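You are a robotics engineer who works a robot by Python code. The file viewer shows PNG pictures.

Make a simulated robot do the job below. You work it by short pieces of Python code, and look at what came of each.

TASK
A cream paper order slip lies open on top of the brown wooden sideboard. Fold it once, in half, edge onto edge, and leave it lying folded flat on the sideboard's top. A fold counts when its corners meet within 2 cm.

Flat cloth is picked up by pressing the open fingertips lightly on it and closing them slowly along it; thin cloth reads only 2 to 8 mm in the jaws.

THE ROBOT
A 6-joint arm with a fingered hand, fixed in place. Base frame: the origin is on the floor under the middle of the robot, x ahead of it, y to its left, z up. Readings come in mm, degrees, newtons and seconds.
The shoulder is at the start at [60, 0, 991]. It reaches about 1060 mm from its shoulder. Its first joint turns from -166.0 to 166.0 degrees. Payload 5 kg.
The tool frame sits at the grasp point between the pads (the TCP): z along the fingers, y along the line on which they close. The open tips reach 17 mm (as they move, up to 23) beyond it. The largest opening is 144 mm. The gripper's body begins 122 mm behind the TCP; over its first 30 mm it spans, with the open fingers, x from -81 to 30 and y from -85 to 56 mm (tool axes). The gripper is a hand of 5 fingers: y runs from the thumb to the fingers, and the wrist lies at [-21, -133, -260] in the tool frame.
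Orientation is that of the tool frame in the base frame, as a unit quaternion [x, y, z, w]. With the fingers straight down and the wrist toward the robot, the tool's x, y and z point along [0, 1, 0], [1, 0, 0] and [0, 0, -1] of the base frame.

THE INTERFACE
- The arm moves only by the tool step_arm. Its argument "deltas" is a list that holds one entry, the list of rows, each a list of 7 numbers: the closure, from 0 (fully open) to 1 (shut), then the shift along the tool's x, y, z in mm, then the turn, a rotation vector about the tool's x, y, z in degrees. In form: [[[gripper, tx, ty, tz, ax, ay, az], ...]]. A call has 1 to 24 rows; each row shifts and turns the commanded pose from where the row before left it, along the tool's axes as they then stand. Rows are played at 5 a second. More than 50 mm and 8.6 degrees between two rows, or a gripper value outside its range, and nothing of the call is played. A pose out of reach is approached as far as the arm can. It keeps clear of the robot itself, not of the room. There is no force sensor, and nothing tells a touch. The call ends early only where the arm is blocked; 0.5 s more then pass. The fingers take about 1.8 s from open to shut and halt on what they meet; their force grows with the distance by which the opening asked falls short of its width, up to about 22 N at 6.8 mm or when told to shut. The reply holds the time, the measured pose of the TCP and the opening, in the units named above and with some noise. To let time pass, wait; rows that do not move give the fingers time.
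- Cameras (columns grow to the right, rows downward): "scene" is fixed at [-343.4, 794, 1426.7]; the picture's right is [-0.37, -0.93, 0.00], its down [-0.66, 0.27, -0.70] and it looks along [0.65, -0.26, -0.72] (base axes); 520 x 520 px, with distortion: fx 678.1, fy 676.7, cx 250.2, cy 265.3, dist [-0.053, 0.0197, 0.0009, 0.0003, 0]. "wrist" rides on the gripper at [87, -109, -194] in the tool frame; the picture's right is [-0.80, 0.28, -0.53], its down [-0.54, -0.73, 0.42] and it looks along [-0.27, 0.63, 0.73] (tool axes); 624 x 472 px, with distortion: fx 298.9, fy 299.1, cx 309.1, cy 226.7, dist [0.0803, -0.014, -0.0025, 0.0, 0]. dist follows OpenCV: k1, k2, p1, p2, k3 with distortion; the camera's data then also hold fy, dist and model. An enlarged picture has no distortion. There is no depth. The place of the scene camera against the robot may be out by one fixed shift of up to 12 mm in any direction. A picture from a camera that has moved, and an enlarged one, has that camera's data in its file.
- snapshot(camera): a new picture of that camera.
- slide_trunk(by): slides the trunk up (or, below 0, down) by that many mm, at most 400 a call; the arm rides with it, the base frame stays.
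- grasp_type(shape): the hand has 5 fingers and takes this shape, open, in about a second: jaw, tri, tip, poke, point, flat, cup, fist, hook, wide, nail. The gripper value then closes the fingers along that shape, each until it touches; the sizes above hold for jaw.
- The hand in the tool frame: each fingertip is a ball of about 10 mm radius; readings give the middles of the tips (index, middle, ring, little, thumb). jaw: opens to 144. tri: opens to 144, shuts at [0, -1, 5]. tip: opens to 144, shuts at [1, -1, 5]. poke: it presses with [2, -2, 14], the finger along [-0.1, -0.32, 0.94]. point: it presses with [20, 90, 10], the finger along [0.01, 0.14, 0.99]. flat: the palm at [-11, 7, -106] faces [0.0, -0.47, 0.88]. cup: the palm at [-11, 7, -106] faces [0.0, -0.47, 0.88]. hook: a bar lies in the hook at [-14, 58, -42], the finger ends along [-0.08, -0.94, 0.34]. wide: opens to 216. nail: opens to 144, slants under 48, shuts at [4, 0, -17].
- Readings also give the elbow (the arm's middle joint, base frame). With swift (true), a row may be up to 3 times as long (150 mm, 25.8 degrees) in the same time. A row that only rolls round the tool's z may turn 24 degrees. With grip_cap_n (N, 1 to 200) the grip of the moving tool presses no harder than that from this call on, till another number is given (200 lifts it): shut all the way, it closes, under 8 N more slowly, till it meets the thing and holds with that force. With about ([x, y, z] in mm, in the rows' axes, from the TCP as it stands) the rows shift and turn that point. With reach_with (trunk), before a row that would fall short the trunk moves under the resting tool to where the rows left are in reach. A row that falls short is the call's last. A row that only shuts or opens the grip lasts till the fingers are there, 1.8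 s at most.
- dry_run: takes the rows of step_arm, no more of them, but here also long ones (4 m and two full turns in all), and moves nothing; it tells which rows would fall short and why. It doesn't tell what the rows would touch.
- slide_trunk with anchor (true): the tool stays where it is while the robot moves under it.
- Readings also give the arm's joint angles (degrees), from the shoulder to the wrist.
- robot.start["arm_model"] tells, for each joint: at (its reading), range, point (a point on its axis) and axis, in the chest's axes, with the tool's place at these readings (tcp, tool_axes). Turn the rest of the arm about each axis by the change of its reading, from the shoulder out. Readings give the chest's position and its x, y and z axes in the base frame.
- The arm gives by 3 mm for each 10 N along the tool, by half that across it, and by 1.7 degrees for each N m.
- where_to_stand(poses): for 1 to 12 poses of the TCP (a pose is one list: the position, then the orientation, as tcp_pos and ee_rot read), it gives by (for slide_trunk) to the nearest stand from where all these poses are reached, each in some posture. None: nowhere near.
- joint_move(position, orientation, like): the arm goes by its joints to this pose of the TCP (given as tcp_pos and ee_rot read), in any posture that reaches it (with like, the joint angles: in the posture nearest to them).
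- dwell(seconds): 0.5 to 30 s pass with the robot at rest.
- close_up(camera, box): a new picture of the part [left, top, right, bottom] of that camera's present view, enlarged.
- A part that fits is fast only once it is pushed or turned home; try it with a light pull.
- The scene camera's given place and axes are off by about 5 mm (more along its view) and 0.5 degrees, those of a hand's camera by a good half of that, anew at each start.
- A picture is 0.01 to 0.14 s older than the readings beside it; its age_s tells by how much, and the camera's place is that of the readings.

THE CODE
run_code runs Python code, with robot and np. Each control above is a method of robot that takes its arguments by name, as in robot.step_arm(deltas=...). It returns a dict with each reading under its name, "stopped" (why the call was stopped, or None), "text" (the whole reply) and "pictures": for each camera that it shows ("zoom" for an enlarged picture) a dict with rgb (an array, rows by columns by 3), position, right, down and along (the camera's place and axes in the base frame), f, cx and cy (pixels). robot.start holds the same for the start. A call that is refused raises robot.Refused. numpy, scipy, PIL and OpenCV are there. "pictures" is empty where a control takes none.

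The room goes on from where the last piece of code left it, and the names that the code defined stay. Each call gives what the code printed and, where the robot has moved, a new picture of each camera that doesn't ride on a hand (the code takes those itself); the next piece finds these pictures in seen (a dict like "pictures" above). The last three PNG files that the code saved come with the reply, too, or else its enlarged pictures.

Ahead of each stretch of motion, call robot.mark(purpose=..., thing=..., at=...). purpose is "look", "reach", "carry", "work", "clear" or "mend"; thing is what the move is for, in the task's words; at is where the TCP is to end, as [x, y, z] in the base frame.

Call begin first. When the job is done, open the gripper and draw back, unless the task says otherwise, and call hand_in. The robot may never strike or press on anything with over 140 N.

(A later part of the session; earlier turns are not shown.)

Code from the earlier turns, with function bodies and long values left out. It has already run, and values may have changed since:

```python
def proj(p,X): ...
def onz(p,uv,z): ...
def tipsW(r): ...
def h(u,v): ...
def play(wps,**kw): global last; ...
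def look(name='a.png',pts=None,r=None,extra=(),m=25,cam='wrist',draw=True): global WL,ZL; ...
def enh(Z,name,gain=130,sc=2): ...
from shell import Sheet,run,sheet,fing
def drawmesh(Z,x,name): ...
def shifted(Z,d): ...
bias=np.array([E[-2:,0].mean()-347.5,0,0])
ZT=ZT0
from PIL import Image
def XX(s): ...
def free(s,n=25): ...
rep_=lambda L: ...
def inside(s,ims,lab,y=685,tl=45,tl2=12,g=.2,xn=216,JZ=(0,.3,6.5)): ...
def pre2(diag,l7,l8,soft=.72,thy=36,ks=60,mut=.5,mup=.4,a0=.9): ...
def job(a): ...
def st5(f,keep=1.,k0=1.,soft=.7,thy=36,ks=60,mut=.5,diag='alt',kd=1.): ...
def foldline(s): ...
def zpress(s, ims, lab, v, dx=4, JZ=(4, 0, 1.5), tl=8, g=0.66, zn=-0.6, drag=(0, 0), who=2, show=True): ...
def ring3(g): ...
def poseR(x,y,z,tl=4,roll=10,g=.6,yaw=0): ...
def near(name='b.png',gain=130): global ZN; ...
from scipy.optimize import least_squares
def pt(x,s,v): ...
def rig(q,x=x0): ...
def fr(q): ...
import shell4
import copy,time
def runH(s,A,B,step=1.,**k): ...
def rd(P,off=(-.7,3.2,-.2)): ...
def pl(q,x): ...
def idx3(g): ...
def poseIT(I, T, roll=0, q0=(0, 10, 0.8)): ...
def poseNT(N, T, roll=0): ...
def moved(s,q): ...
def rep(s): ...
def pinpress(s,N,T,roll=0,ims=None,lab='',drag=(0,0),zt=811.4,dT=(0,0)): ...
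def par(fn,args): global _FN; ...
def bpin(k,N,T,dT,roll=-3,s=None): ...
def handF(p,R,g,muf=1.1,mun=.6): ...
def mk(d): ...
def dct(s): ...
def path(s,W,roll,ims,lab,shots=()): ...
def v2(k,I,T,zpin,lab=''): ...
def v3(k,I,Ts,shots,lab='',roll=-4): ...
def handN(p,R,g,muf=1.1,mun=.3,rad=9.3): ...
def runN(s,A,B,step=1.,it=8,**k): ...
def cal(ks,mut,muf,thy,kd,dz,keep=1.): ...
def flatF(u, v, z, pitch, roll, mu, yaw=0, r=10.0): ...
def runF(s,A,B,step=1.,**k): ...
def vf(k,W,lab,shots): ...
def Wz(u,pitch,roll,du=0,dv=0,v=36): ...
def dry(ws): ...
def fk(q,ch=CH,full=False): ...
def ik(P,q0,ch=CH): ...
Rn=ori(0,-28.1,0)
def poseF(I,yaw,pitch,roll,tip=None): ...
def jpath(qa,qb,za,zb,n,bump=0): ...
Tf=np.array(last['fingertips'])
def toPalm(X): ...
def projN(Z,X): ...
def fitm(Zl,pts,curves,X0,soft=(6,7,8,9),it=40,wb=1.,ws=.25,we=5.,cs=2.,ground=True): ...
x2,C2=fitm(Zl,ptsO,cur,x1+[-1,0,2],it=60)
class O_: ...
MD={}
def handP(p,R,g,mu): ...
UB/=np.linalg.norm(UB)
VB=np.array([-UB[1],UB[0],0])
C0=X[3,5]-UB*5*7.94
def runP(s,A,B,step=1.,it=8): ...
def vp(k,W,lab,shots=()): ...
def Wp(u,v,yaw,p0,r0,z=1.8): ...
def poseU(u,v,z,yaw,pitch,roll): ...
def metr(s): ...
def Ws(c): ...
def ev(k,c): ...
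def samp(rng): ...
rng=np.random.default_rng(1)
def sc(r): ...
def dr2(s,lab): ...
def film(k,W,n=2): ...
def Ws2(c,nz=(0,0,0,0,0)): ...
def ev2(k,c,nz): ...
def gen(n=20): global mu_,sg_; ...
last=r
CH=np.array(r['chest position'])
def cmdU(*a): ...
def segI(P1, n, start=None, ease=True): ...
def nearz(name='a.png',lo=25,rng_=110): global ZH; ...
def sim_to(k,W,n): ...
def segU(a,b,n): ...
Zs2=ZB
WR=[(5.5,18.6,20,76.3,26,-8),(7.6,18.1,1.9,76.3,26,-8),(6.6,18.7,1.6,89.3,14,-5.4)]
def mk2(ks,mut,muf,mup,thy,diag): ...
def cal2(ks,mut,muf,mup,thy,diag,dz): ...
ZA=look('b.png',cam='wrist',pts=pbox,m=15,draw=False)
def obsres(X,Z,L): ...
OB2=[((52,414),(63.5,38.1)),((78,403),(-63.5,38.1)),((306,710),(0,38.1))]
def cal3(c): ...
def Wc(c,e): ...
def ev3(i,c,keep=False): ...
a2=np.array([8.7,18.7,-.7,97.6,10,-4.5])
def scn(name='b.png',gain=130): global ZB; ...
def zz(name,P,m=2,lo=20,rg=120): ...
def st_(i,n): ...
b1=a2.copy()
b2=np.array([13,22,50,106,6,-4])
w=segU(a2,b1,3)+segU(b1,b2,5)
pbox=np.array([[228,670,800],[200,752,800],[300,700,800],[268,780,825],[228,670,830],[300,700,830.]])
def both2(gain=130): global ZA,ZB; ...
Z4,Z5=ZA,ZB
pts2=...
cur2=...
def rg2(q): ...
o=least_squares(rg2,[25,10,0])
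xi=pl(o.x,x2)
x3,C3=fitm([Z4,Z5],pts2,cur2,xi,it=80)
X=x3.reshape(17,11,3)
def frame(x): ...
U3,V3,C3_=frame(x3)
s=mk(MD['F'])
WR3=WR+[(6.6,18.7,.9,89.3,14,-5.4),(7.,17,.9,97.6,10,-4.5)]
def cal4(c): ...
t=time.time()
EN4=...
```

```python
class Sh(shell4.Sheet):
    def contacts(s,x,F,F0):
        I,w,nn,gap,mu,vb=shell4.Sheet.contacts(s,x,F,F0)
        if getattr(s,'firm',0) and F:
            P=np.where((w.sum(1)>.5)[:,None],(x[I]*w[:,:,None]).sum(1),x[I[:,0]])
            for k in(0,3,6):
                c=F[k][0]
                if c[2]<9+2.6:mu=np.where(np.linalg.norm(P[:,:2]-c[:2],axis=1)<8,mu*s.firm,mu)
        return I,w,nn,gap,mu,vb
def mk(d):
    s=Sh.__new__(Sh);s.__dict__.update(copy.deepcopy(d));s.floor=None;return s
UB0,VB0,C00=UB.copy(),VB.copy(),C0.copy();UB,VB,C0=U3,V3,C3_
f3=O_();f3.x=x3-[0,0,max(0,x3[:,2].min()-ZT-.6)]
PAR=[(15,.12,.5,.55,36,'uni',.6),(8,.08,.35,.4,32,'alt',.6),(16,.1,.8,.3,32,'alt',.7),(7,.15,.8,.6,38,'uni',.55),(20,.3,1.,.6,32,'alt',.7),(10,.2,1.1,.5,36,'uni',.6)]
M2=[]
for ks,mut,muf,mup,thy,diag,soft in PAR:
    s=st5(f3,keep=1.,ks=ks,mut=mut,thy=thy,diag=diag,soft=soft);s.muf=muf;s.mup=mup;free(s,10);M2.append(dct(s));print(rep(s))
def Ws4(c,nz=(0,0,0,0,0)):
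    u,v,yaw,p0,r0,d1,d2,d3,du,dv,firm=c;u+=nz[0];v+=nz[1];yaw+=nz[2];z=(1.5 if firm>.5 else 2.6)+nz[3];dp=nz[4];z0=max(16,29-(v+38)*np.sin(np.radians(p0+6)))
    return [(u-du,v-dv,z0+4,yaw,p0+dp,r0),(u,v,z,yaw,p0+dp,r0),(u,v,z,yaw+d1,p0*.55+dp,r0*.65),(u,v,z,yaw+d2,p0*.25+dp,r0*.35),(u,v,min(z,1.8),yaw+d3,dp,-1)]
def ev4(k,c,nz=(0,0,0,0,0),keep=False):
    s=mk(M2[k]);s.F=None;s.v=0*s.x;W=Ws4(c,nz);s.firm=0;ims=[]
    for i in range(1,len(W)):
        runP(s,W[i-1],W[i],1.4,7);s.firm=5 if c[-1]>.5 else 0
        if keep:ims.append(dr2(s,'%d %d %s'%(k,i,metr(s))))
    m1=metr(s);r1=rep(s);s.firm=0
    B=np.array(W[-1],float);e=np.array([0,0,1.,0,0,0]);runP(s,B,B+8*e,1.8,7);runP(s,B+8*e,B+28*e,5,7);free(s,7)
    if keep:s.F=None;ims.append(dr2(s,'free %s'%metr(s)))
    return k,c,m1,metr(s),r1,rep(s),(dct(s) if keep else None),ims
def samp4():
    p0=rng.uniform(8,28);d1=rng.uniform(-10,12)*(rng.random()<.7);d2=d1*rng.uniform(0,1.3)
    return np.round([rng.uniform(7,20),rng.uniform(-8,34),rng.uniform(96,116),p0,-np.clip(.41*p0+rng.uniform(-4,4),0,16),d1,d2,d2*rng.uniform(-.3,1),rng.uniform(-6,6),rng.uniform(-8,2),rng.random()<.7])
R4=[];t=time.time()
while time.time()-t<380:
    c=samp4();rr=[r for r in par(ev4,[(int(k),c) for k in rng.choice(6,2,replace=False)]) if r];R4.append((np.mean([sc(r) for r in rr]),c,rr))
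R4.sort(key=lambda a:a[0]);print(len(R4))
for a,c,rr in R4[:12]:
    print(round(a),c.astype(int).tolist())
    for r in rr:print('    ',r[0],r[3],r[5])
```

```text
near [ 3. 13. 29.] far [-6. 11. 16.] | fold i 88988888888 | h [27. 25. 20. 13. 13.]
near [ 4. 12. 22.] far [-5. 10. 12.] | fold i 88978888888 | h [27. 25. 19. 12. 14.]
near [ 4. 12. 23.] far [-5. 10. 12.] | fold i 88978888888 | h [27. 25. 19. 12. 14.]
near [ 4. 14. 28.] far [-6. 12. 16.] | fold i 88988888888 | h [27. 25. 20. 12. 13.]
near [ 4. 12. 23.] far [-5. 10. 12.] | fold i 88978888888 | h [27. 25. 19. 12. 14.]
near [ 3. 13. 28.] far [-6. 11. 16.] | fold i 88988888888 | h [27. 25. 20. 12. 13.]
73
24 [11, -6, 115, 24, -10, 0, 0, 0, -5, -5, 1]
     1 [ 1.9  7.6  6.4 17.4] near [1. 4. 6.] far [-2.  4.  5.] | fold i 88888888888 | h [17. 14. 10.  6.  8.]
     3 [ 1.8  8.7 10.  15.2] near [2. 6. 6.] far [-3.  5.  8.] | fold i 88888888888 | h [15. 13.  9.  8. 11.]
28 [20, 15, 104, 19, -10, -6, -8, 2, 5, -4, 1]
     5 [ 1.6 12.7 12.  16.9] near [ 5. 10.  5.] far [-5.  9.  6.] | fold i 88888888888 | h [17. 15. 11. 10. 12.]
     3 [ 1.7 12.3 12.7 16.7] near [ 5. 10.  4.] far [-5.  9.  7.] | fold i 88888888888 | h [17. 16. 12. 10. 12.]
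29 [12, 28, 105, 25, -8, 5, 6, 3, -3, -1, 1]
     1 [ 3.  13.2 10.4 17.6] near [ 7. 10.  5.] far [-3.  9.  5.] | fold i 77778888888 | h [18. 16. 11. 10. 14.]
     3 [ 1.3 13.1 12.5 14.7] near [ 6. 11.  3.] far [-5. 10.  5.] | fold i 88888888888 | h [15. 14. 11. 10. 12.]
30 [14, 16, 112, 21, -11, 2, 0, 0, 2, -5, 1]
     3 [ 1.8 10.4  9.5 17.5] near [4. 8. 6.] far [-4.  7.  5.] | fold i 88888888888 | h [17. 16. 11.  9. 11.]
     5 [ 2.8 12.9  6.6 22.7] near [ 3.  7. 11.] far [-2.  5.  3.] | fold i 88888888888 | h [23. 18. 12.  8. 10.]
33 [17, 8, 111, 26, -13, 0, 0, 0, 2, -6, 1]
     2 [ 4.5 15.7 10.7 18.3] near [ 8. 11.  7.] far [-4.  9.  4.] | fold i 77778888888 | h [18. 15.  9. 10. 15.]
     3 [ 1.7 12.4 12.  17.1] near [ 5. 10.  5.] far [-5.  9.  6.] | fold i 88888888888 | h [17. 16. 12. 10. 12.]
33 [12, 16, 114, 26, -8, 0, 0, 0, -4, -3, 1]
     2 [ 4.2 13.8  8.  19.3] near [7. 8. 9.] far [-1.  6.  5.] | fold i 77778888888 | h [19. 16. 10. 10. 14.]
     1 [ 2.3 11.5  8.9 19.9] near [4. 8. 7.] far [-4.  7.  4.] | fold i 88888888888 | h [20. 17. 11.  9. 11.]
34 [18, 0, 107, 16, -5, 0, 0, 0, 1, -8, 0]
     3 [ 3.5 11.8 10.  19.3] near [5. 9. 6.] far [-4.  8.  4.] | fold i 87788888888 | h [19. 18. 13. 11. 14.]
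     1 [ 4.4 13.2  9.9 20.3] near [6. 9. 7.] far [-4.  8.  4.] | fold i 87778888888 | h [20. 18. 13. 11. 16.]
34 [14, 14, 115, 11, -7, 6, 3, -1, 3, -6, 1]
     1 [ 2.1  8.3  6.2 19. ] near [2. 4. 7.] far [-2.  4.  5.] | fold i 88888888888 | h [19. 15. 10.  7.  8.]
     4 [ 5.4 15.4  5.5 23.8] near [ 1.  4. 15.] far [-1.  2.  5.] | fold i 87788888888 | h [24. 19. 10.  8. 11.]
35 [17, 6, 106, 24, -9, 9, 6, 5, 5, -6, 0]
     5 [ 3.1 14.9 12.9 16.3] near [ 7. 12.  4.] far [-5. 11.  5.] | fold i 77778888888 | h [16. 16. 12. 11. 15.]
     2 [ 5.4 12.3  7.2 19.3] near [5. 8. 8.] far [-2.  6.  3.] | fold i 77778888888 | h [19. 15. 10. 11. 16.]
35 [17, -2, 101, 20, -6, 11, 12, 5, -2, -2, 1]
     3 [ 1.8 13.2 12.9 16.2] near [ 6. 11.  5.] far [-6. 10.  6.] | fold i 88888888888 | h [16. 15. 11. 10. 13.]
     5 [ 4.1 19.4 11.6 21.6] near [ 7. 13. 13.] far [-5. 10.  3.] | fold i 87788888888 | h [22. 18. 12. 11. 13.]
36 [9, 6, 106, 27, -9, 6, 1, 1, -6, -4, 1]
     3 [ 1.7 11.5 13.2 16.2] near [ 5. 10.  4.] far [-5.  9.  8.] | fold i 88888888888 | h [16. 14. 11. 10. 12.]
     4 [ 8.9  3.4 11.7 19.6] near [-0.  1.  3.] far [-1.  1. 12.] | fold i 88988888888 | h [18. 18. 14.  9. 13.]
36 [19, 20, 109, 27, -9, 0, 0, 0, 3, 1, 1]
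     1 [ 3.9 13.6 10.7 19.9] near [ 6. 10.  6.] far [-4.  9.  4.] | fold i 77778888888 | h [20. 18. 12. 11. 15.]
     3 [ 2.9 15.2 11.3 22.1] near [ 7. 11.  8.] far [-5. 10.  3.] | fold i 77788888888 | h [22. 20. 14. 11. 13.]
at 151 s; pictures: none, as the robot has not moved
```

```python
cs=[R4[i][1] for i in(0,1,3,4,5)]+[np.array(c,float) for c in([14,0,110,24,-10,0,0,0,-3,-6,1],[16,-2,106,24,-10,0,0,0,-2,-6,1],[13,-8,112,24,-10,0,0,0,-4,-6,1],[17,10,106,22,-9,0,0,0,-2,-6,1])]
t=time.time()
for c in cs:
    rr=par(ev4,[(k,c) for k in range(6)]);print(c.astype(int).tolist(),round(np.mean([sc(r) for r in rr]),1))
    for r in rr:print('    ',r[0],r[2],r[3],r[5][:62])
print(time.time()-t)
```

```text
[11, -6, 115, 24, -10, 0, 0, 0, -5, -5, 1] 54.4
     0 [13.3 14.6 15.  21. ] [12.4 31.1 17.6 32.6] near [-9.  5. 29.] far [-2.  3. 17.] | fold i 98988888888 | h 
     1 [1.2 5.6 4.5 7.9] [ 1.9  7.6  6.4 17.4] near [1. 4. 6.] far [-2.  4.  5.] | fold i 88888888888 | h [17
     2 [14.9 17.7 19.1 29.2] [10.5 27.9 18.1 31. ] near [-7.  1. 27.] far [ 1. -2. 18.] | fold i 99988888888 | h 
     3 [1.4 7.3 7.6 8.3] [ 1.8  8.7 10.  15.2] near [2. 6. 6.] far [-3.  5.  8.] | fold i 88888888888 | h [15
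     4 [11.1  3.2  3.  21.7] [ 9.  20.5 12.3 24.1] near [-2.  4. 20.] far [-0.  1. 12.] | fold i 88788888888 | h 
     5 [10.9 13.9 17.2 16.7] [11.6 49.7 19.2 47.5] near [-11.  19.  45.] far [-5.  8. 17.] | fold i 98988888888 |
[20, 15, 104, 19, -10, -6, -8, 2, 5, -4, 1] 43.9
     0 [ 8.8  9.8  7.3 10.6] [10.7 26.1  8.2 28.8] near [-5. 10. 24.] far [-2.  4.  7.] | fold i 88988888888 | h 
     1 [ 3.4 12.8  9.  16.7] [ 4.9 18.   9.8 21.3] near [ 7. 11. 12.] far [-4.  8.  3.] | fold i 77778888888 | h 
     2 [ 8.   5.5  2.5 11.6] [ 6.7 23.4 21.7 32. ] near [-8.  2. 22.] far [-3. -1. 21.] | fold i 89988888888 | h 
     3 [ 1.3 12.2 10.7 10.8] [ 1.7 12.3 12.7 16.7] near [ 5. 10.  4.] far [-5.  9.  7.] | fold i 88888888888 | h 
     4 [ 4.7 13.1  9.7 12.8] [ 6.  15.9  9.2 17.2] near [ 7. 11.  9.] far [-4.  8.  3.] | fold i 77778888888 | h 
     5 [ 1.3 15.2 13.1 10.9] [ 1.6 12.7 12.  16.9] near [ 5. 10.  5.] far [-5.  9.  6.] | fold i 88888888888 | h 
[14, 16, 112, 21, -11, 2, 0, 0, 2, -5, 1] 42.4
     0 [ 5.1 13.8  4.7 14. ] [ 4.1 23.5 10.7 26. ] near [-4.  4. 23.] far [-1.  2. 10.] | fold i 88988888888 | h 
     1 [ 1.7  8.8  5.  13.1] [ 2.4 10.   6.7 20.6] near [3. 6. 8.] far [-2.  5.  4.] | fold i 88888888888 | h [21
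     2 [ 5.8  6.2  3.3 13. ] [ 4.6 31.2 13.2 32.5] near [-0.  8. 30.] far [-1.  4. 13.] | fold i 88788888888 | h 
     3 [ 2.   9.2  6.8 10.4] [ 1.8 10.4  9.5 17.5] near [4. 8. 6.] far [-4.  7.  5.] | fold i 88888888888 | h [17
     4 [ 6.9  3.5  2.7 13.3] [ 5.6 23.2  7.3 24.8] near [-0.  6. 22.] far [-1.  2.  7.] | fold i 88788888888 | h 
     5 [ 4.4  8.3  4.7 14.2] [ 2.8 12.9  6.6 22.7] near [ 3.  7. 11.] far [-2.  5.  3.] | fold i 88888888888 | h 
[17, 8, 111, 26, -13, 0, 0, 0, 2, -6, 1] 36.4
     0 [ 4.4 10.7  8.6 14.6] [ 4.4 22.4 10.7 23.1] near [ 4. 10. 19.] far [-4.  7.  7.] | fold i 87788888888 | h 
     1 [ 3.7 12.   8.1 16.8] [ 4.  12.8  9.1 20.4] near [5. 9. 8.] far [-4.  7.  4.] | fold i 87778888888 | h [20
     2 [ 2.8 16.5 11.9 13. ] [ 4.5 15.7 10.7 18.3] near [ 8. 11.  7.] far [-4.  9.  4.] | fold i 77778888888 | h 
     3 [ 1.6 12.3 10.8 11.1] [ 1.7 12.4 12.  17.1] near [ 5. 10.  5.] far [-5.  9.  6.] | fold i 88888888888 | h 
     4 [ 4.  14.  10.6 15.6] [ 4.7 16.8 10.8 19.8] near [ 8. 12.  9.] far [-4.  9.  3.] | fold i 77778888888 | h 
     5 [ 2.1 11.5 10.2 12.4] [ 2.  13.2 10.6 19.3] near [ 5. 10.  7.] far [-4.  8.  5.] | fold i 88888888888 | h 
[12, 16, 114, 26, -8, 0, 0, 0, -4, -3, 1] 35.2
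     0 [ 3.4 11.7 10.1 15.3] [ 3.7 20.9 10.5 23.1] near [ 6. 11. 17.] far [-3.  8.  6.] | fold i 87788888888 | h 
     1 [ 2.2 11.9  8.7 12.3] [ 2.3 11.5  8.9 19.9] near [4. 8. 7.] far [-4.  7.  4.] | fold i 88888888888 | h [20
     2 [ 5.7 11.9  9.  15.1] [ 4.2 13.8  8.  19.3] near [7. 8. 9.] far [-1.  6.  5.] | fold i 77778888888 | h [19
     3 [ 2.2 14.2 11.7 11.6] [ 1.7 12.7 11.8 18. ] near [ 6. 10.  5.] far [-4.  9.  6.] | fold i 88888888888 | h 
     4 [ 3.1 11.1  8.6 15.1] [ 5.5 15.5  9.1 21.2] near [ 7. 10. 10.] far [-4.  8.  3.] | fold i 77778888888 | h 
     5 [ 2.5 13.6 11.4 13.4] [ 1.9 12.9 10.8 20.1] near [ 6. 10.  6.] far [-4.  8.  5.] | fold i 78888888888 | h 
[14, 0, 110, 24, -10, 0, 0, 0, -3, -6, 1] 58.8
     0 [11.4 10.4 11.8 16.6] [11.8 48.1 21.4 46.2] near [-11.  18.  43.] far [-7. 10. 17.] | fold i 88988888888 |
     1 [10.6  4.6  4.9 13. ] [ 8.5 20.4 12.8 23.5] near [ 3.  7. 19.] far [-2.  5. 12.] | fold i 87778888888 | h 
     2 [11.9  5.1  2.5 23.1] [ 7.8 19.3  7.  21.6] near [ 3.  8. 17.] far [-2.  5.  5.] | fold i 87778888888 | h 
     3 [ 7.8 11.5 10.6 17.2] [ 5.7 37.3 21.6 36.9] near [-0. 14. 34.] far [-6. 10. 18.] | fold i 88788888888 | h 
     4 [1.4 7.  5.7 9.9] [ 1.8 10.  11.2 16.3] near [3. 6. 7.] far [-4.  6.  9.] | fold i 88888888888 | h [16
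     5 [ 8.1 11.5 10.5 17.7] [ 6.3 37.9 19.  37.5] near [-1. 15. 35.] far [-6. 10. 15.] | fold i 88788888888 | h 
[16, -2, 106, 24, -10, 0, 0, 0, -2, -6, 1] 59.2
     0 [ 6.6 11.3 10.3 17.3] [ 4.9 25.8 12.1 25.1] near [ 3. 12. 23.] far [-4.  8.  8.] | fold i 88788888888 | h 
     1 [10.   6.8  5.  14.9] [ 7.7 23.7 17.2 26.5] near [ 3.  8. 22.] far [-3.  5. 16.] | fold i 87778888888 | h 
     2 [ 9.5  9.1  4.  26.9] [ 7.3 22.8  8.8 24.5] near [ 2.  9. 21.] far [-2.  5.  7.] | fold i 87778888888 | h 
     3 [ 8.3 11.3 12.1 19.3] [ 6.4 40.5 24.2 40.3] near [-4. 14. 38.] far [-7.  9. 21.] | fold i 88788888888 | h 
     4 [11.1  9.7  7.5 29.7] [ 7.4 16.4  9.5 18.8] near [ 6. 11. 11.] far [-4.  8.  4.] | fold i 87778888888 | h 
     5 [ 8.4 12.2 11.9 19.8] [ 6.7 37.6 20.6 37.3] near [-2. 14. 35.] far [-6.  9. 17.] | fold i 88788888888 | h 
[13, -8, 112, 24, -10, 0, 0, 0, -4, -6, 1] 53.4
     0 [11.4 12.2 16.3 17.8] [11.3 49.6 21.9 48.3] near [-13.  17.  44.] far [-6.  8. 20.] | fold i 98988888888 |
     1 [ 8.6 11.1  7.7 28. ] [ 5.8 20.9  9.3 22.4] near [ 6. 11. 17.] far [-3.  8.  4.] | fold i 77778888888 | h 
     2 [10.2 20.4 24.5 28.5] [ 9.3 21.9 28.4 26.8] near [-12. -12.  14.] far [  3. -16.  23.] | fold i 9988888888
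     3 [1.6 8.  8.2 9.3] [ 1.9  9.4 10.5 15.4] near [3. 7. 6.] far [-4.  6.  8.] | fold i 88888888888 | h [15
     4 [14.4  9.9 11.9 28.7] [10.9 27.5 14.7 31. ] near [-6.  3. 27.] far [ 1. -2. 15.] | fold i 89788888888 | h 
     5 [ 1.7  8.1  4.5 10.7] [ 2.2 13.4 16.6 17. ] near [ 1.  4. 13.] far [-4.  3. 16.] | fold i 88888888888 | h 
[17, 10, 106, 22, -9, 0, 0, 0, -2, -6, 1] 41.5
     0 [ 4.  12.9 11.3 13. ] [ 4.2 23.7 11.9 22.4] near [ 5. 12. 20.] far [-4.  9.  7.] | fold i 87788888888 | h 
     1 [ 3.4 12.1  8.4 14. ] [ 4.8 17.2  9.6 20.3] near [ 7. 11. 11.] far [-4.  8.  3.] | fold i 77778888888 | h 
     2 [ 3.5 12.8  9.3 14.3] [ 5.1 15.1  9.5 19.6] near [ 7. 10.  8.] far [-4.  8.  4.] | fold i 77778888888 | h 
     3 [ 3.3 14.1 12.  11.7] [ 3.5 13.5 10.1 20.7] near [ 5. 10.  8.] far [-4.  8.  3.] | fold i 87788888888 | h 
     4 [ 3.8 11.5  8.2 12.8] [ 5.4 15.9  8.8 20.4] near [ 6. 10. 11.] far [-3.  7.  3.] | fold i 77778888888 | h 
     5 [ 4.4 13.1 10.9 12.7] [ 4.  21.7 11.5 22.4] near [ 5. 11. 18.] far [-4.  9.  6.] | fold i 87788888888 | h 
146.9820261001587
at 151 s; pictures: none, as the robot has not moved
```

```python
m4=np.array([14,16,110,25,-8.5,0,0,0,-2,-4,1.]);s4=np.array([3,5,4,2,2.2,3,4,4,3,2.5,0]);H4=[]
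def sc4(r):
    m=r[3];return 3*min(m[0],9)+.7*min(max(m[1],m[2]),35)+.7*min(m[3],35)
OFF={0:6,1:0,2:4,3:-2,4:4,5:-1}
def gen4(n=16):
    global m4,s4
    out=[]
    for i in range(n):
        c=m4+s4*rng.standard_normal(11);c[3]=min(c[3],30)
        rr=[r for r in par(ev4,[(int(k),c,rng.standard_normal(5)*[1.2,1.5,1.5,.15,1]) for k in rng.choice(6,4,replace=False)]) if r];H4.extend(rr)
        out.append((np.mean([sc4(r)-OFF[r[0]] for r in rr]),c))
    out.sort(key=lambda a:a[0]);el=np.array([c for _,c in out[:5]]);m4=.3*m4+.7*el.mean(0);s4=s4*.9
    print(np.round([a for a,_ in out]).astype(int),m4.round(1).tolist(),'best',out[0][1].round().tolist())
t=time.time()
while time.time()-t<330:gen4()
```

```text
[28 33 33 33 35 36 36 36 37 37 38 40 42 42 47 54] [14.6, 15.5, 108.3, 25.5, -8.3, -2.4, -0.2, 0.3, -1.2, -4.4, 1.0] best [15.0, 16.0, 109.0, 24.0, -10.0, -3.0, 7.0, 2.0, 4.0, -8.0, 1.0]
[26 28 29 31 31 31 31 32 32 34 36 36 36 37 39 42] [14.4, 17.4, 107.0, 25.9, -7.5, -3.9, -0.1, 0.6, -1.2, -4.2, 1.0] best [10.0, 15.0, 110.0, 25.0, -6.0, -7.0, 2.0, 1.0, -5.0, -3.0, 1.0]
at 151 s; pictures: none, as the robot has not moved
```

```python
t=time.time()
while time.time()-t<330:gen4()
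rr=par(ev4,[(k,m4,(0,0,0,0,0),True) for k in range(6)])
for r in rr:print('    ',r[0],r[2],r[3],r[5])
sheet(sum([r[7] for r in rr],[]),'a.png',5);S4=[r[6] for r in rr]
```

```text
[27 27 29 33 37 38 38 38 39 40 40 40 40 41 48 52] [14.8, 18.0, 105.8, 26.7, -7.1, -5.1, 0.7, 1.5, -0.4, -4.6, 1.0] best [16.0, 18.0, 100.0, 29.0, -8.0, -8.0, 1.0, 5.0, 1.0, -4.0, 1.0]
[28 29 29 29 30 31 33 33 33 34 35 36 37 38 39 41] [15.2, 17.9, 104.5, 26.9, -7.6, -6.2, 0.6, 0.8, -1.0, -4.7, 1.0] best [15.0, 21.0, 103.0, 27.0, -8.0, -7.0, 1.0, 1.0, -0.0, -5.0, 1.0]
     0 [ 9.9 11.5  9.8 12.3] [10.4  8.1 13.7 17.8] near [-4.  6.  4.] far [-4.  4. 12.] | fold i 88988888888 | h [18. 14. 12. 12. 14.]
     1 [ 1.3 12.6 10.3 10.1] [ 1.8 11.1 10.2 15.3] near [5. 9. 5.] far [-5.  8.  4.] | fold i 88888888888 | h [15. 13. 10.  8. 11.]
     2 [ 4.7 17.  11.3 16.8] [ 4.  15.2  9.7 15.7] near [ 9. 10.  6.] far [-2.  8.  5.] | fold i 77778888888 | h [16. 14.  9. 10. 16.]
     3 [ 1.5 14.7 12.3 10.8] [ 1.3 12.5 13.2 15.1] near [ 6. 11.  3.] far [-5. 10.  8.] | fold i 88888888888 | h [15. 14. 11. 10. 12.]
     4 [ 5.8 12.8  9.6 10.3] [ 6.7 14.3  9.5 17.5] near [ 7. 10.  7.] far [-4.  8.  4.] | fold i 87778888888 | h [17. 15. 10. 11. 16.]
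     5 [ 1.4 15.  12.1 11.1] [ 1.1 12.  12.9 14.1] near [ 6. 10.  3.] far [-5.  9.  8.] | fold i 88888888888 | h [14. 14. 11. 10. 12.]
at 151 s; pictures: a.png
```

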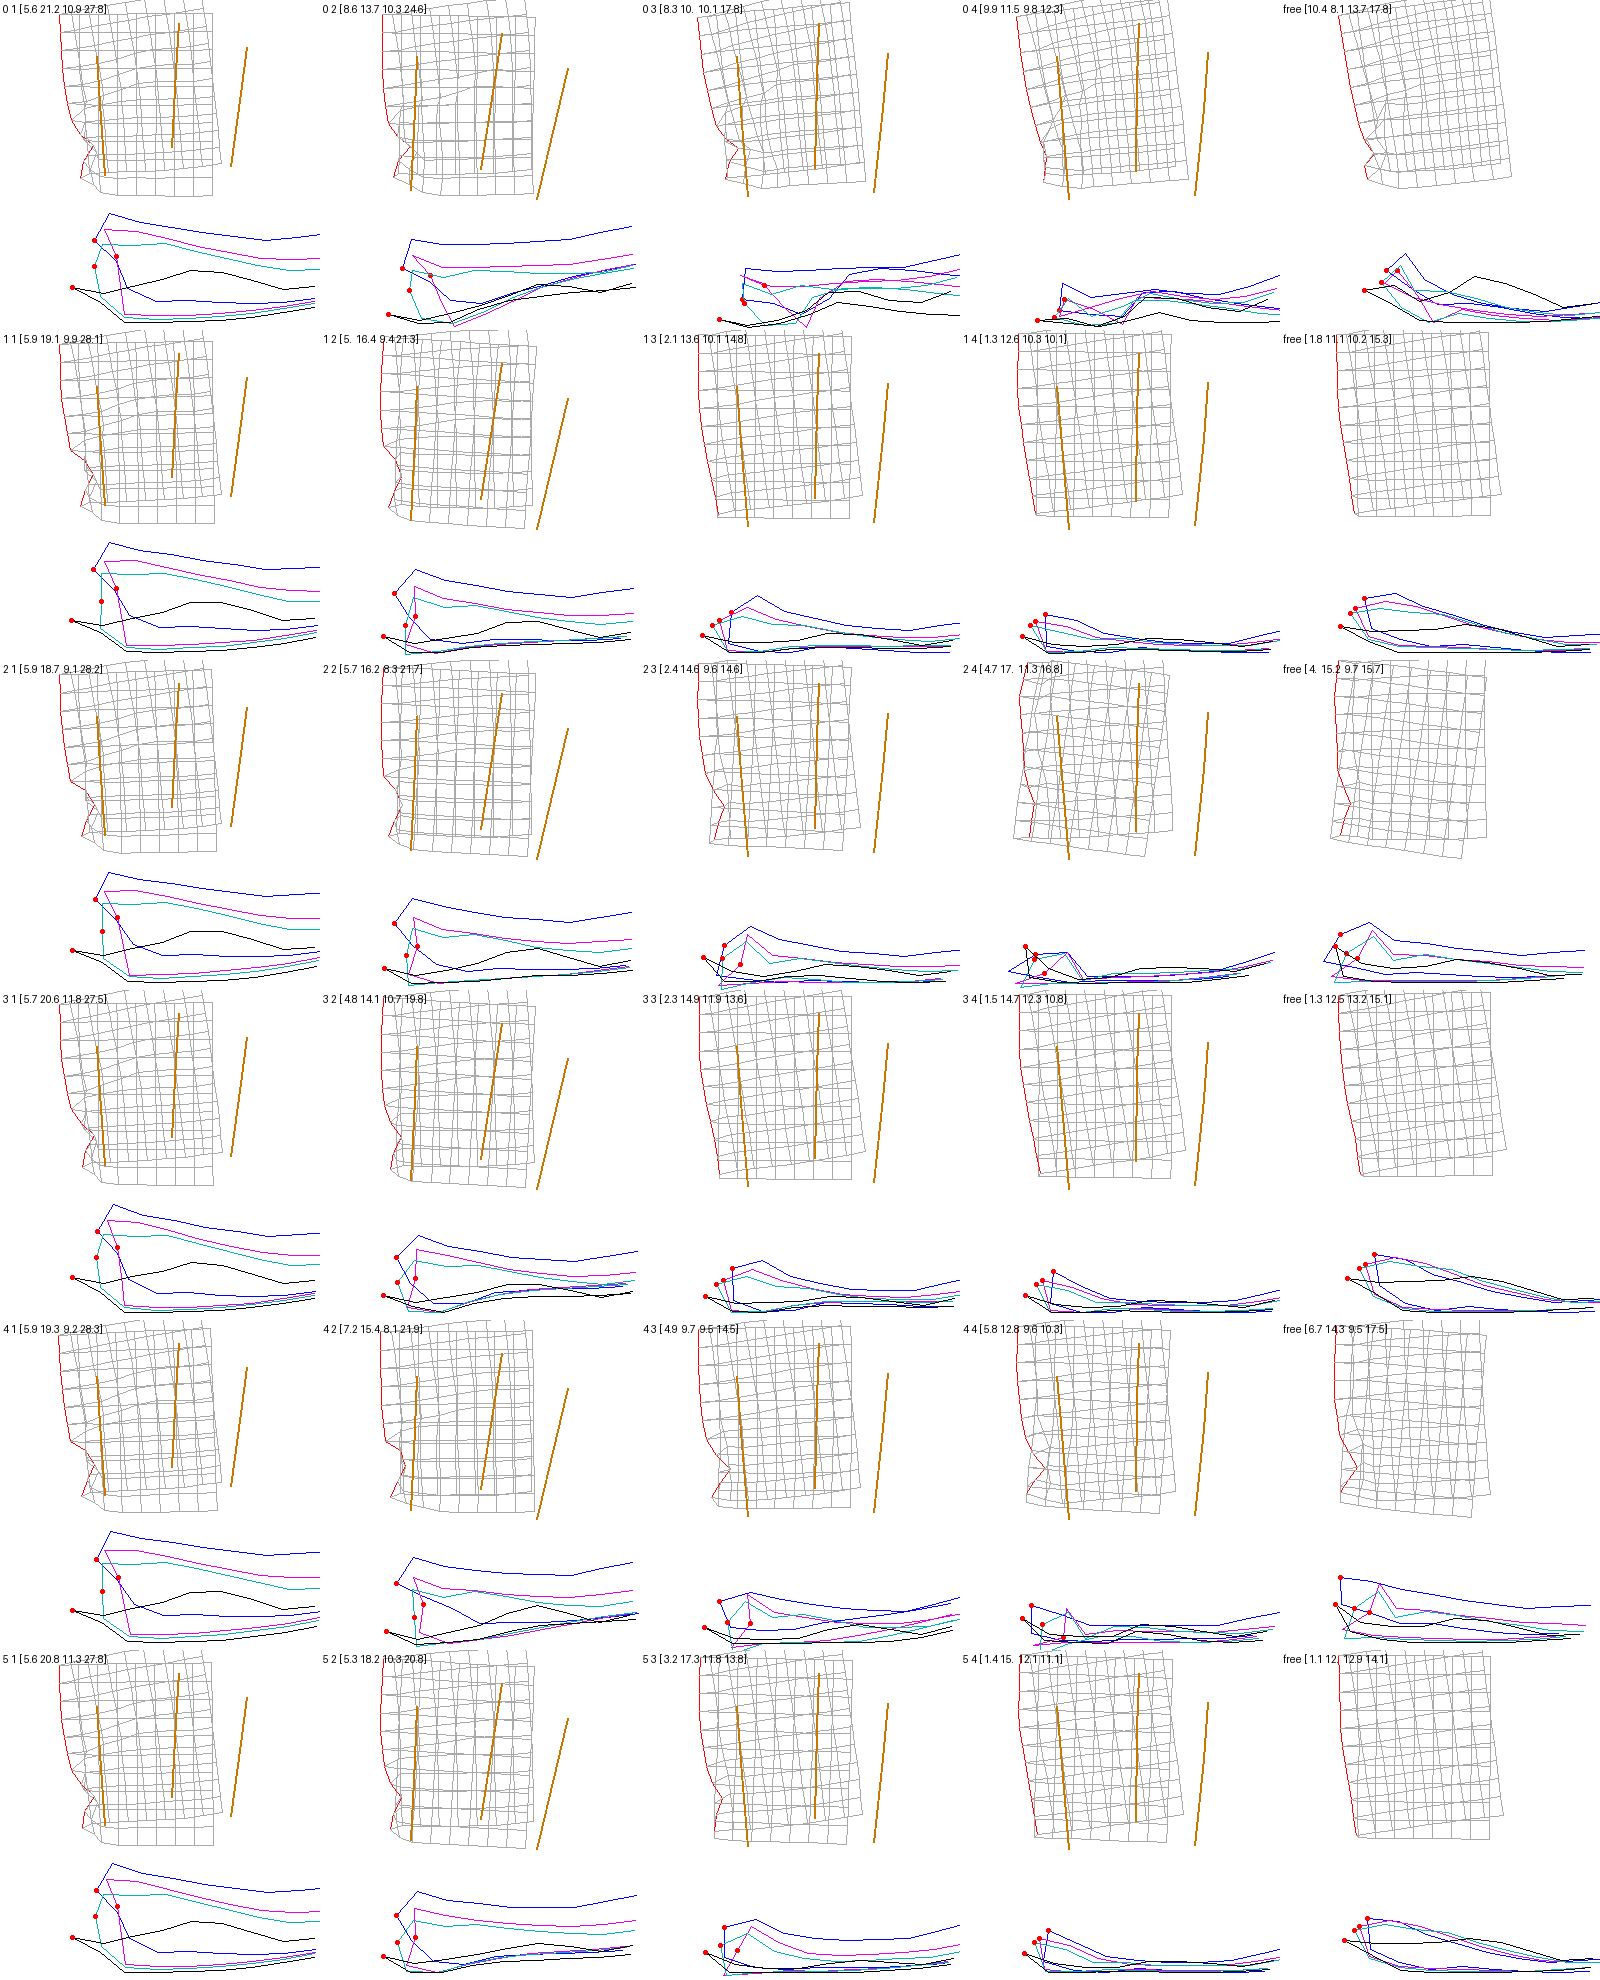

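```python
cs=[m4]+[np.array(c,float) for c in([15,18,103,27,-7.5,0,0,0,-1,-4.5,1],[15,18,102,27,-7.5,0,4,4,-1,-4.5,1],[17,18,101,27,-7.5,0,0,0,-1,-4.5,1],[15,18,100,27,-7.5,0,6,4,-1,-4.5,1])]
for c in cs:
    rr=par(ev4,[(k,c,rng.standard_normal(5)*[1,1,1,.1,.7]) for k in list(range(6))*2]);print(c.round().astype(int).tolist(),round(np.mean([sc4(r) for r in rr]),1));print('   ',[r[3].round().astype(int).tolist() for r in rr])
W=Ws4(m4);r=dry(segI(cmdU(*W[0]),6)+[cmdU(*a) for a in W[1:]])
q=np.array(last['joint angles'])
for a in W:
    P=poseU(*a);q,e=ik(P,q,CH);T=P[0]+P[1].apply(Tf);print(np.round(a),q.round(),T[:,2].round()-800,T[4,:2].round(),T[3,:2].round())
```

```text
[15, 18, 105, 27, -8, -6, 1, 1, -1, -5, 1] 35.5
    [[10, 9, 17, 19], [4, 17, 12, 17], [4, 21, 15, 16], [1, 13, 14, 15], [6, 12, 8, 16], [1, 12, 13, 14], [10, 9, 16, 18], [4, 16, 11, 18], [3, 16, 10, 17], [1, 12, 13, 16], [9, 13, 8, 18], [1, 12, 13, 14]]
[15, 18, 103, 27, -8, 0, 0, 0, -1, -4, 1] 34.6
    [[11, 8, 15, 19], [2, 11, 10, 16], [4, 16, 10, 16], [1, 13, 14, 15], [5, 16, 10, 18], [1, 12, 13, 14], [14, 35, 24, 36], [2, 12, 11, 14], [4, 17, 11, 16], [1, 13, 14, 15], [6, 16, 11, 17], [1, 12, 13, 14]]
[15, 18, 102, 27, -8, 0, 4, 4, -1, -4, 1] 35.3
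    [[9, 23, 33, 31], [4, 18, 13, 17], [4, 18, 12, 17], [1, 14, 14, 15], [4, 18, 13, 15], [1, 13, 14, 14], [10, 8, 14, 18], [2, 12, 11, 16], [4, 18, 13, 16], [1, 14, 14, 15], [5, 17, 12, 17], [1, 13, 13, 14]]
[17, 18, 101, 27, -8, 0, 0, 0, -1, -4, 1] 34.3
    [[11, 10, 20, 19], [2, 13, 12, 15], [4, 16, 11, 18], [1, 14, 14, 15], [4, 18, 12, 17], [3, 16, 13, 18], [10, 19, 26, 22], [2, 14, 12, 15], [4, 16, 11, 16], [1, 14, 14, 15], [4, 14, 9, 16], [1, 13, 14, 15]]
[15, 18, 100, 27, -8, 0, 6, 4, -1, -4, 1] 36.5
    [[12, 36, 24, 38], [2, 12, 11, 14], [4, 19, 14, 17], [1, 14, 14, 15], [4, 16, 12, 17], [1, 14, 14, 14], [15, 60, 63, 66], [2, 11, 11, 15], [4, 20, 14, 16], [1, 14, 14, 14], [4, 16, 11, 16], [1, 13, 14, 14]]
every row is in reach
fingertips at the last pose, as now bent (base frame): [[220.0, 735.0, 811.0], [247.0, 758.0, 812.0], [280.0, 753.0, 812.0], [321.0, 728.0, 813.0], [198.0, 661.0, 811.0]]
[ 16.  23.  20. 105.  27.  -8.] [-62.  45.   0. 100. -90. -26.  62.] [32. 29. 38. 58. 57.] [198. 670.] [320. 739.]
[ 15.  18.   2. 105.  27.  -8.] [-62.  47.   0. 100. -85. -26.  57.] [13. 11. 19. 40. 39.] [198. 665.] [320. 734.]
[15. 18.  2. 98. 15. -5.] [-61.  52.   0. 107. -41. -40.  26.] [12. 11. 16. 28. 26.] [191. 665.] [321. 718.]
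[ 15.  18.   2. 105.   7.  -3.] [-56.  60.   0. 100. -47. -54.  32.] [11. 11. 13. 19. 17.] [200. 661.] [323. 727.]
[ 15.  18.   2. 105.   0.  -1.] [-55.  65.   0.  96. -41. -64.  33.] [11. 11. 11. 12. 11.] [200. 660.] [323. 727.]
at 151 s; pictures: scene
```

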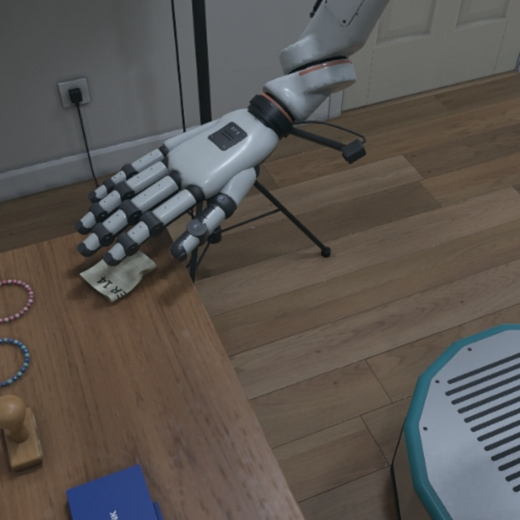

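```python
BF=np.array([.3,2.,.4])
c0=np.array([16.5,22.5,21,103,27,-7.5]);c1=np.array([15.5,18,1.5,103,27,-7.5]);c2=np.array([15.5,18,-3.5,103,27,-8.5]);c3=np.array([15.5,18,-3.5,103,15,-5.4]);c4=np.array([15.5,18,-3.5,103,7,-3]);c5=np.array([15.5,18,-3.5,103,0,-1])
robot.mark(purpose='work',thing='cream paper order slip',at=list(map(float,cmdU(*c5)[0])))
w=segI(cmdU(*c0),7,ease=False)+segU(c0,c1,5)+segU(c1,c2,3)+segU(c2,c3,7)
play(w);print(last['joint angles']);print(tipsW(last),(Rn.apply(last['fingertips'])-Rn.apply(Tf)).round(1).tolist())
def scn(name='b.png',gain=130):
    global ZB
    ZB=shifted(look(name,cam='scene',pts=pbox,m=4,draw=False),bias);enh(ZB,name,gain=gain)
scn();ZH=zz('a.png',[[215,676,803],[205,722,803],[240,680,825],[225,722,825]],m=2,lo=20,rg=110)
```

```text
t 155.9 tcp [275.0, 619.5, 745.2] err [-0.6  3.3  2.7] [-0.9 -0.1  0.2] gap 136.1 g 0.0 stopped None
   index [16.5, 136.8, -35.0] thumb [57.8, 79.8, -66.8] | world [222.7 734.5 810.4] [196.7 663.  823.6]
[-58.6, 53.1, 0.0, 103.5, -49.7, -42.1, 30.3]
[[222.7 734.5 810.4]
 [249.5 757.5 808.7]
 [282.6 752.1 815.6]
 [321.8 725.1 827.8]
 [196.7 663.  823.6]] [[-0.1, -0.4, -0.5], [2.0, 2.1, -0.8], [0.0, 0.0, 0.0], [-0.8, 0.1, 0.0], [0.0, 0.0, 0.0]]
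at 156 s; pictures: scene, b.png, a.png
```

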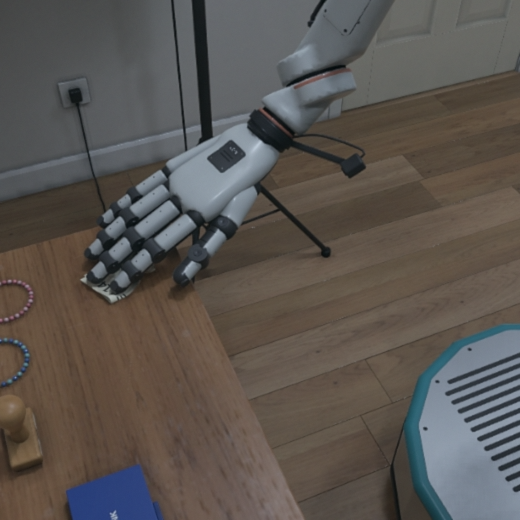

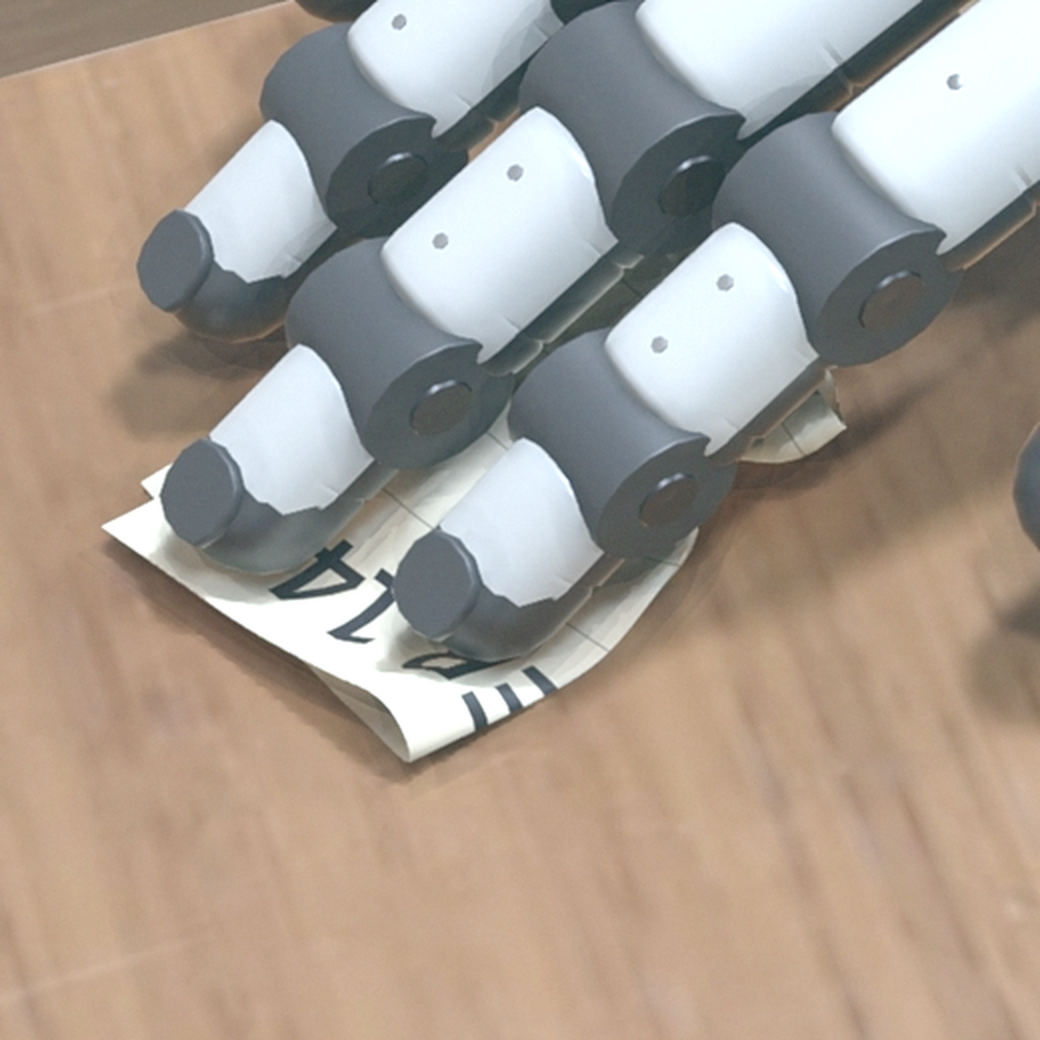

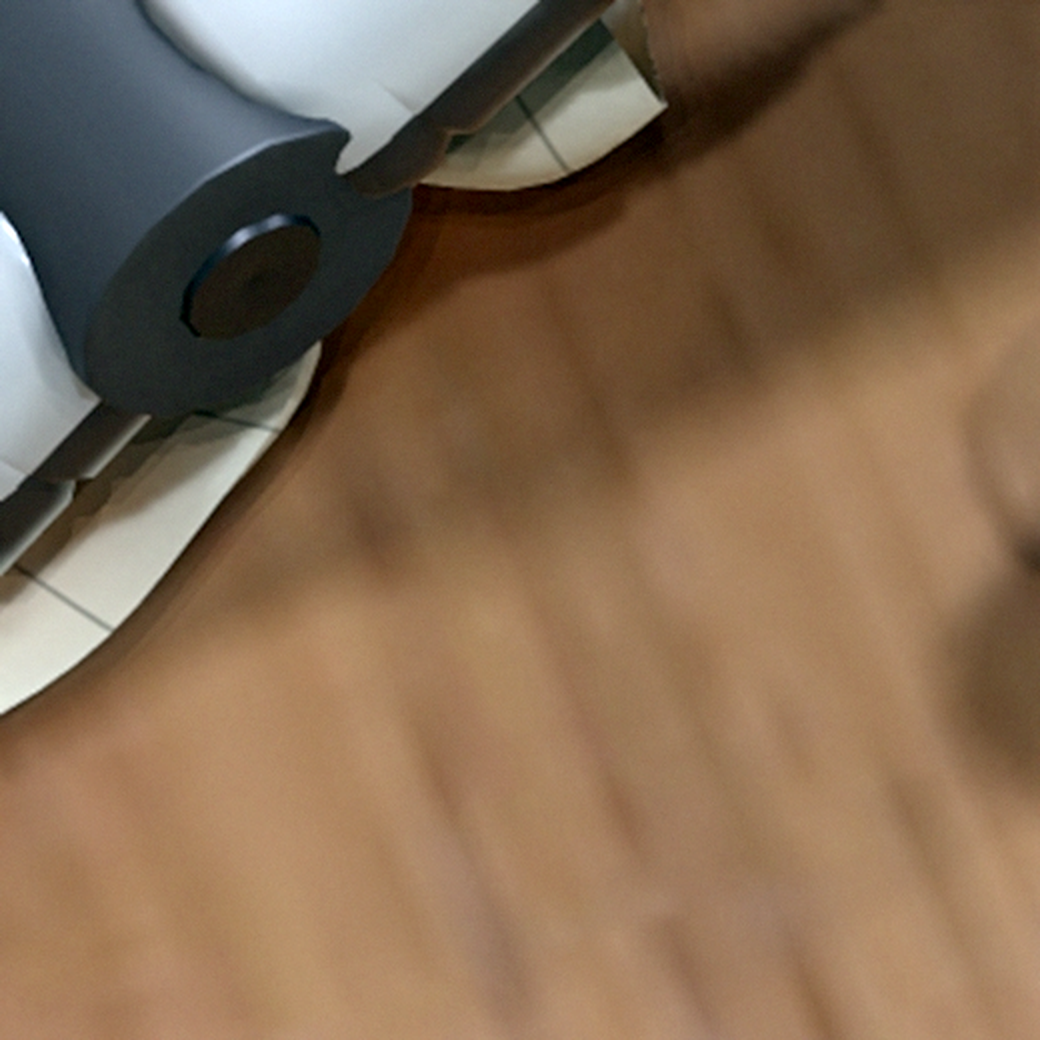

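```python
Zs4=ZB
def half(k,upto=2,keep=True):
    s=mk(M2[k]);s.F=None;s.v=0*s.x;s.firm=0;W=[(16.5,22.5,21,103,27,-7.5),(15.5,18,1.5,103,27,-7.5),(15.5,18,1.5,103,14.2,-5.2)]
    for i in(1,2):runP(s,W[i-1],W[i],1.4,7);s.firm=5
    print(k,rep(s),metr(s));return dct(s)
HS=par(half,[(k,) for k in range(6)])
ims=[]
for k in range(6):
    drawmesh(Zs4,HS[k]['x']+[0,0,ZT],'c.png');ims.append(Image.open('c.png').crop((480,300,920,700)).copy())
R_=Image.new('RGB',(1320,800))
for k,i in enumerate(ims):R_.paste(i,(440*(k%3),400*(k//3)))
R_.save('c.png');sheet([dr2(mk(d),str(k)) for k,d in enumerate(HS)],'a.png',6)
for nm,q in (('near corner',(845,428)),('l-32',(803,455)),('notch near',(740,460)),('notch far',(697,530)),('l-4',(678,566)),('l9',(608,650)),('far',(410,762)),('top far',(102,528)),('bot far',(141,484))):
    print(nm,[np.round([(P-C0)@UB,(P-C0)@VB,P[2]-800],1).tolist() for P in [onz(Zs4,h(*q),z) for z in(802,807,812,817)]])
```

```text
0 near [-1. 11. 10.] far [-5. 10.  3.] | fold i 88988888888 | h [21. 17. 10.  4.  7.] [ 8.5 15.4 11.2 25.4]
1 near [ 4. 11. 13.] far [-5.  9.  3.] | fold i 87788888888 | h [20. 16.  9.  4.  7.] [ 4.5 17.7 10.3 20.4]
2 near [ 3. 10. 11.] far [-5.  8.  3.] | fold i 87788888888 | h [21. 17.  9.  4.  7.] [ 5.1 15.2  9.5 20.9]
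3 near [ 5. 13.  9.] far [-5. 11.  3.] | fold i 88788888888 | h [19. 16.  9.  4.  8.] [ 4.4 16.5 12.6 19.2]
4 near [ 3. 11. 12.] far [-5.  8.  3.] | fold i 88788888888 | h [21. 16.  9.  4.  7.] [ 5.6 16.1  9.7 20.6]
5 near [ 5. 13. 13.] far [-5. 11.  3.] | fold i 88788888888 | h [20. 16.  9.  4.  7.] [ 4.4 19.  12.  19.6]
near corner [[20.7, -35.5, 2.0], [16.4, -33.4, 7.0], [12.1, -31.3, 12.0], [7.7, -29.2, 17.0]]
l-32 [[20.1, -28.9, 2.0], [15.7, -26.8, 7.0], [11.4, -24.7, 12.0], [7.1, -22.7, 17.0]]
notch near [[24.3, -22.2, 2.0], [19.9, -20.2, 7.0], [15.6, -18.2, 12.0], [11.2, -16.2, 17.0]]
notch far [[17.4, -11.6, 2.0], [13.1, -9.7, 7.0], [8.8, -7.8, 12.0], [4.5, -5.9, 17.0]]
l-4 [[13.7, -6.6, 2.0], [9.4, -4.7, 7.0], [5.2, -2.8, 12.0], [0.9, -0.9, 17.0]]
l9 [[7.1, 7.5, 2.0], [2.9, 9.2, 7.0], [-1.3, 11.0, 12.0], [-5.5, 12.7, 17.0]]
far [[6.5, 35.6, 2.0], [2.3, 37.1, 7.0], [-1.9, 38.7, 12.0], [-6.2, 40.2, 17.0]]
top far [[64.0, 46.5, 2.0], [59.3, 47.9, 7.0], [54.6, 49.4, 12.0], [49.9, 50.8, 17.0]]
bot far [[67.6, 39.0, 2.0], [62.9, 40.5, 7.0], [58.2, 42.0, 12.0], [53.5, 43.6, 17.0]]
at 156 s; pictures: c.png, a.png
```

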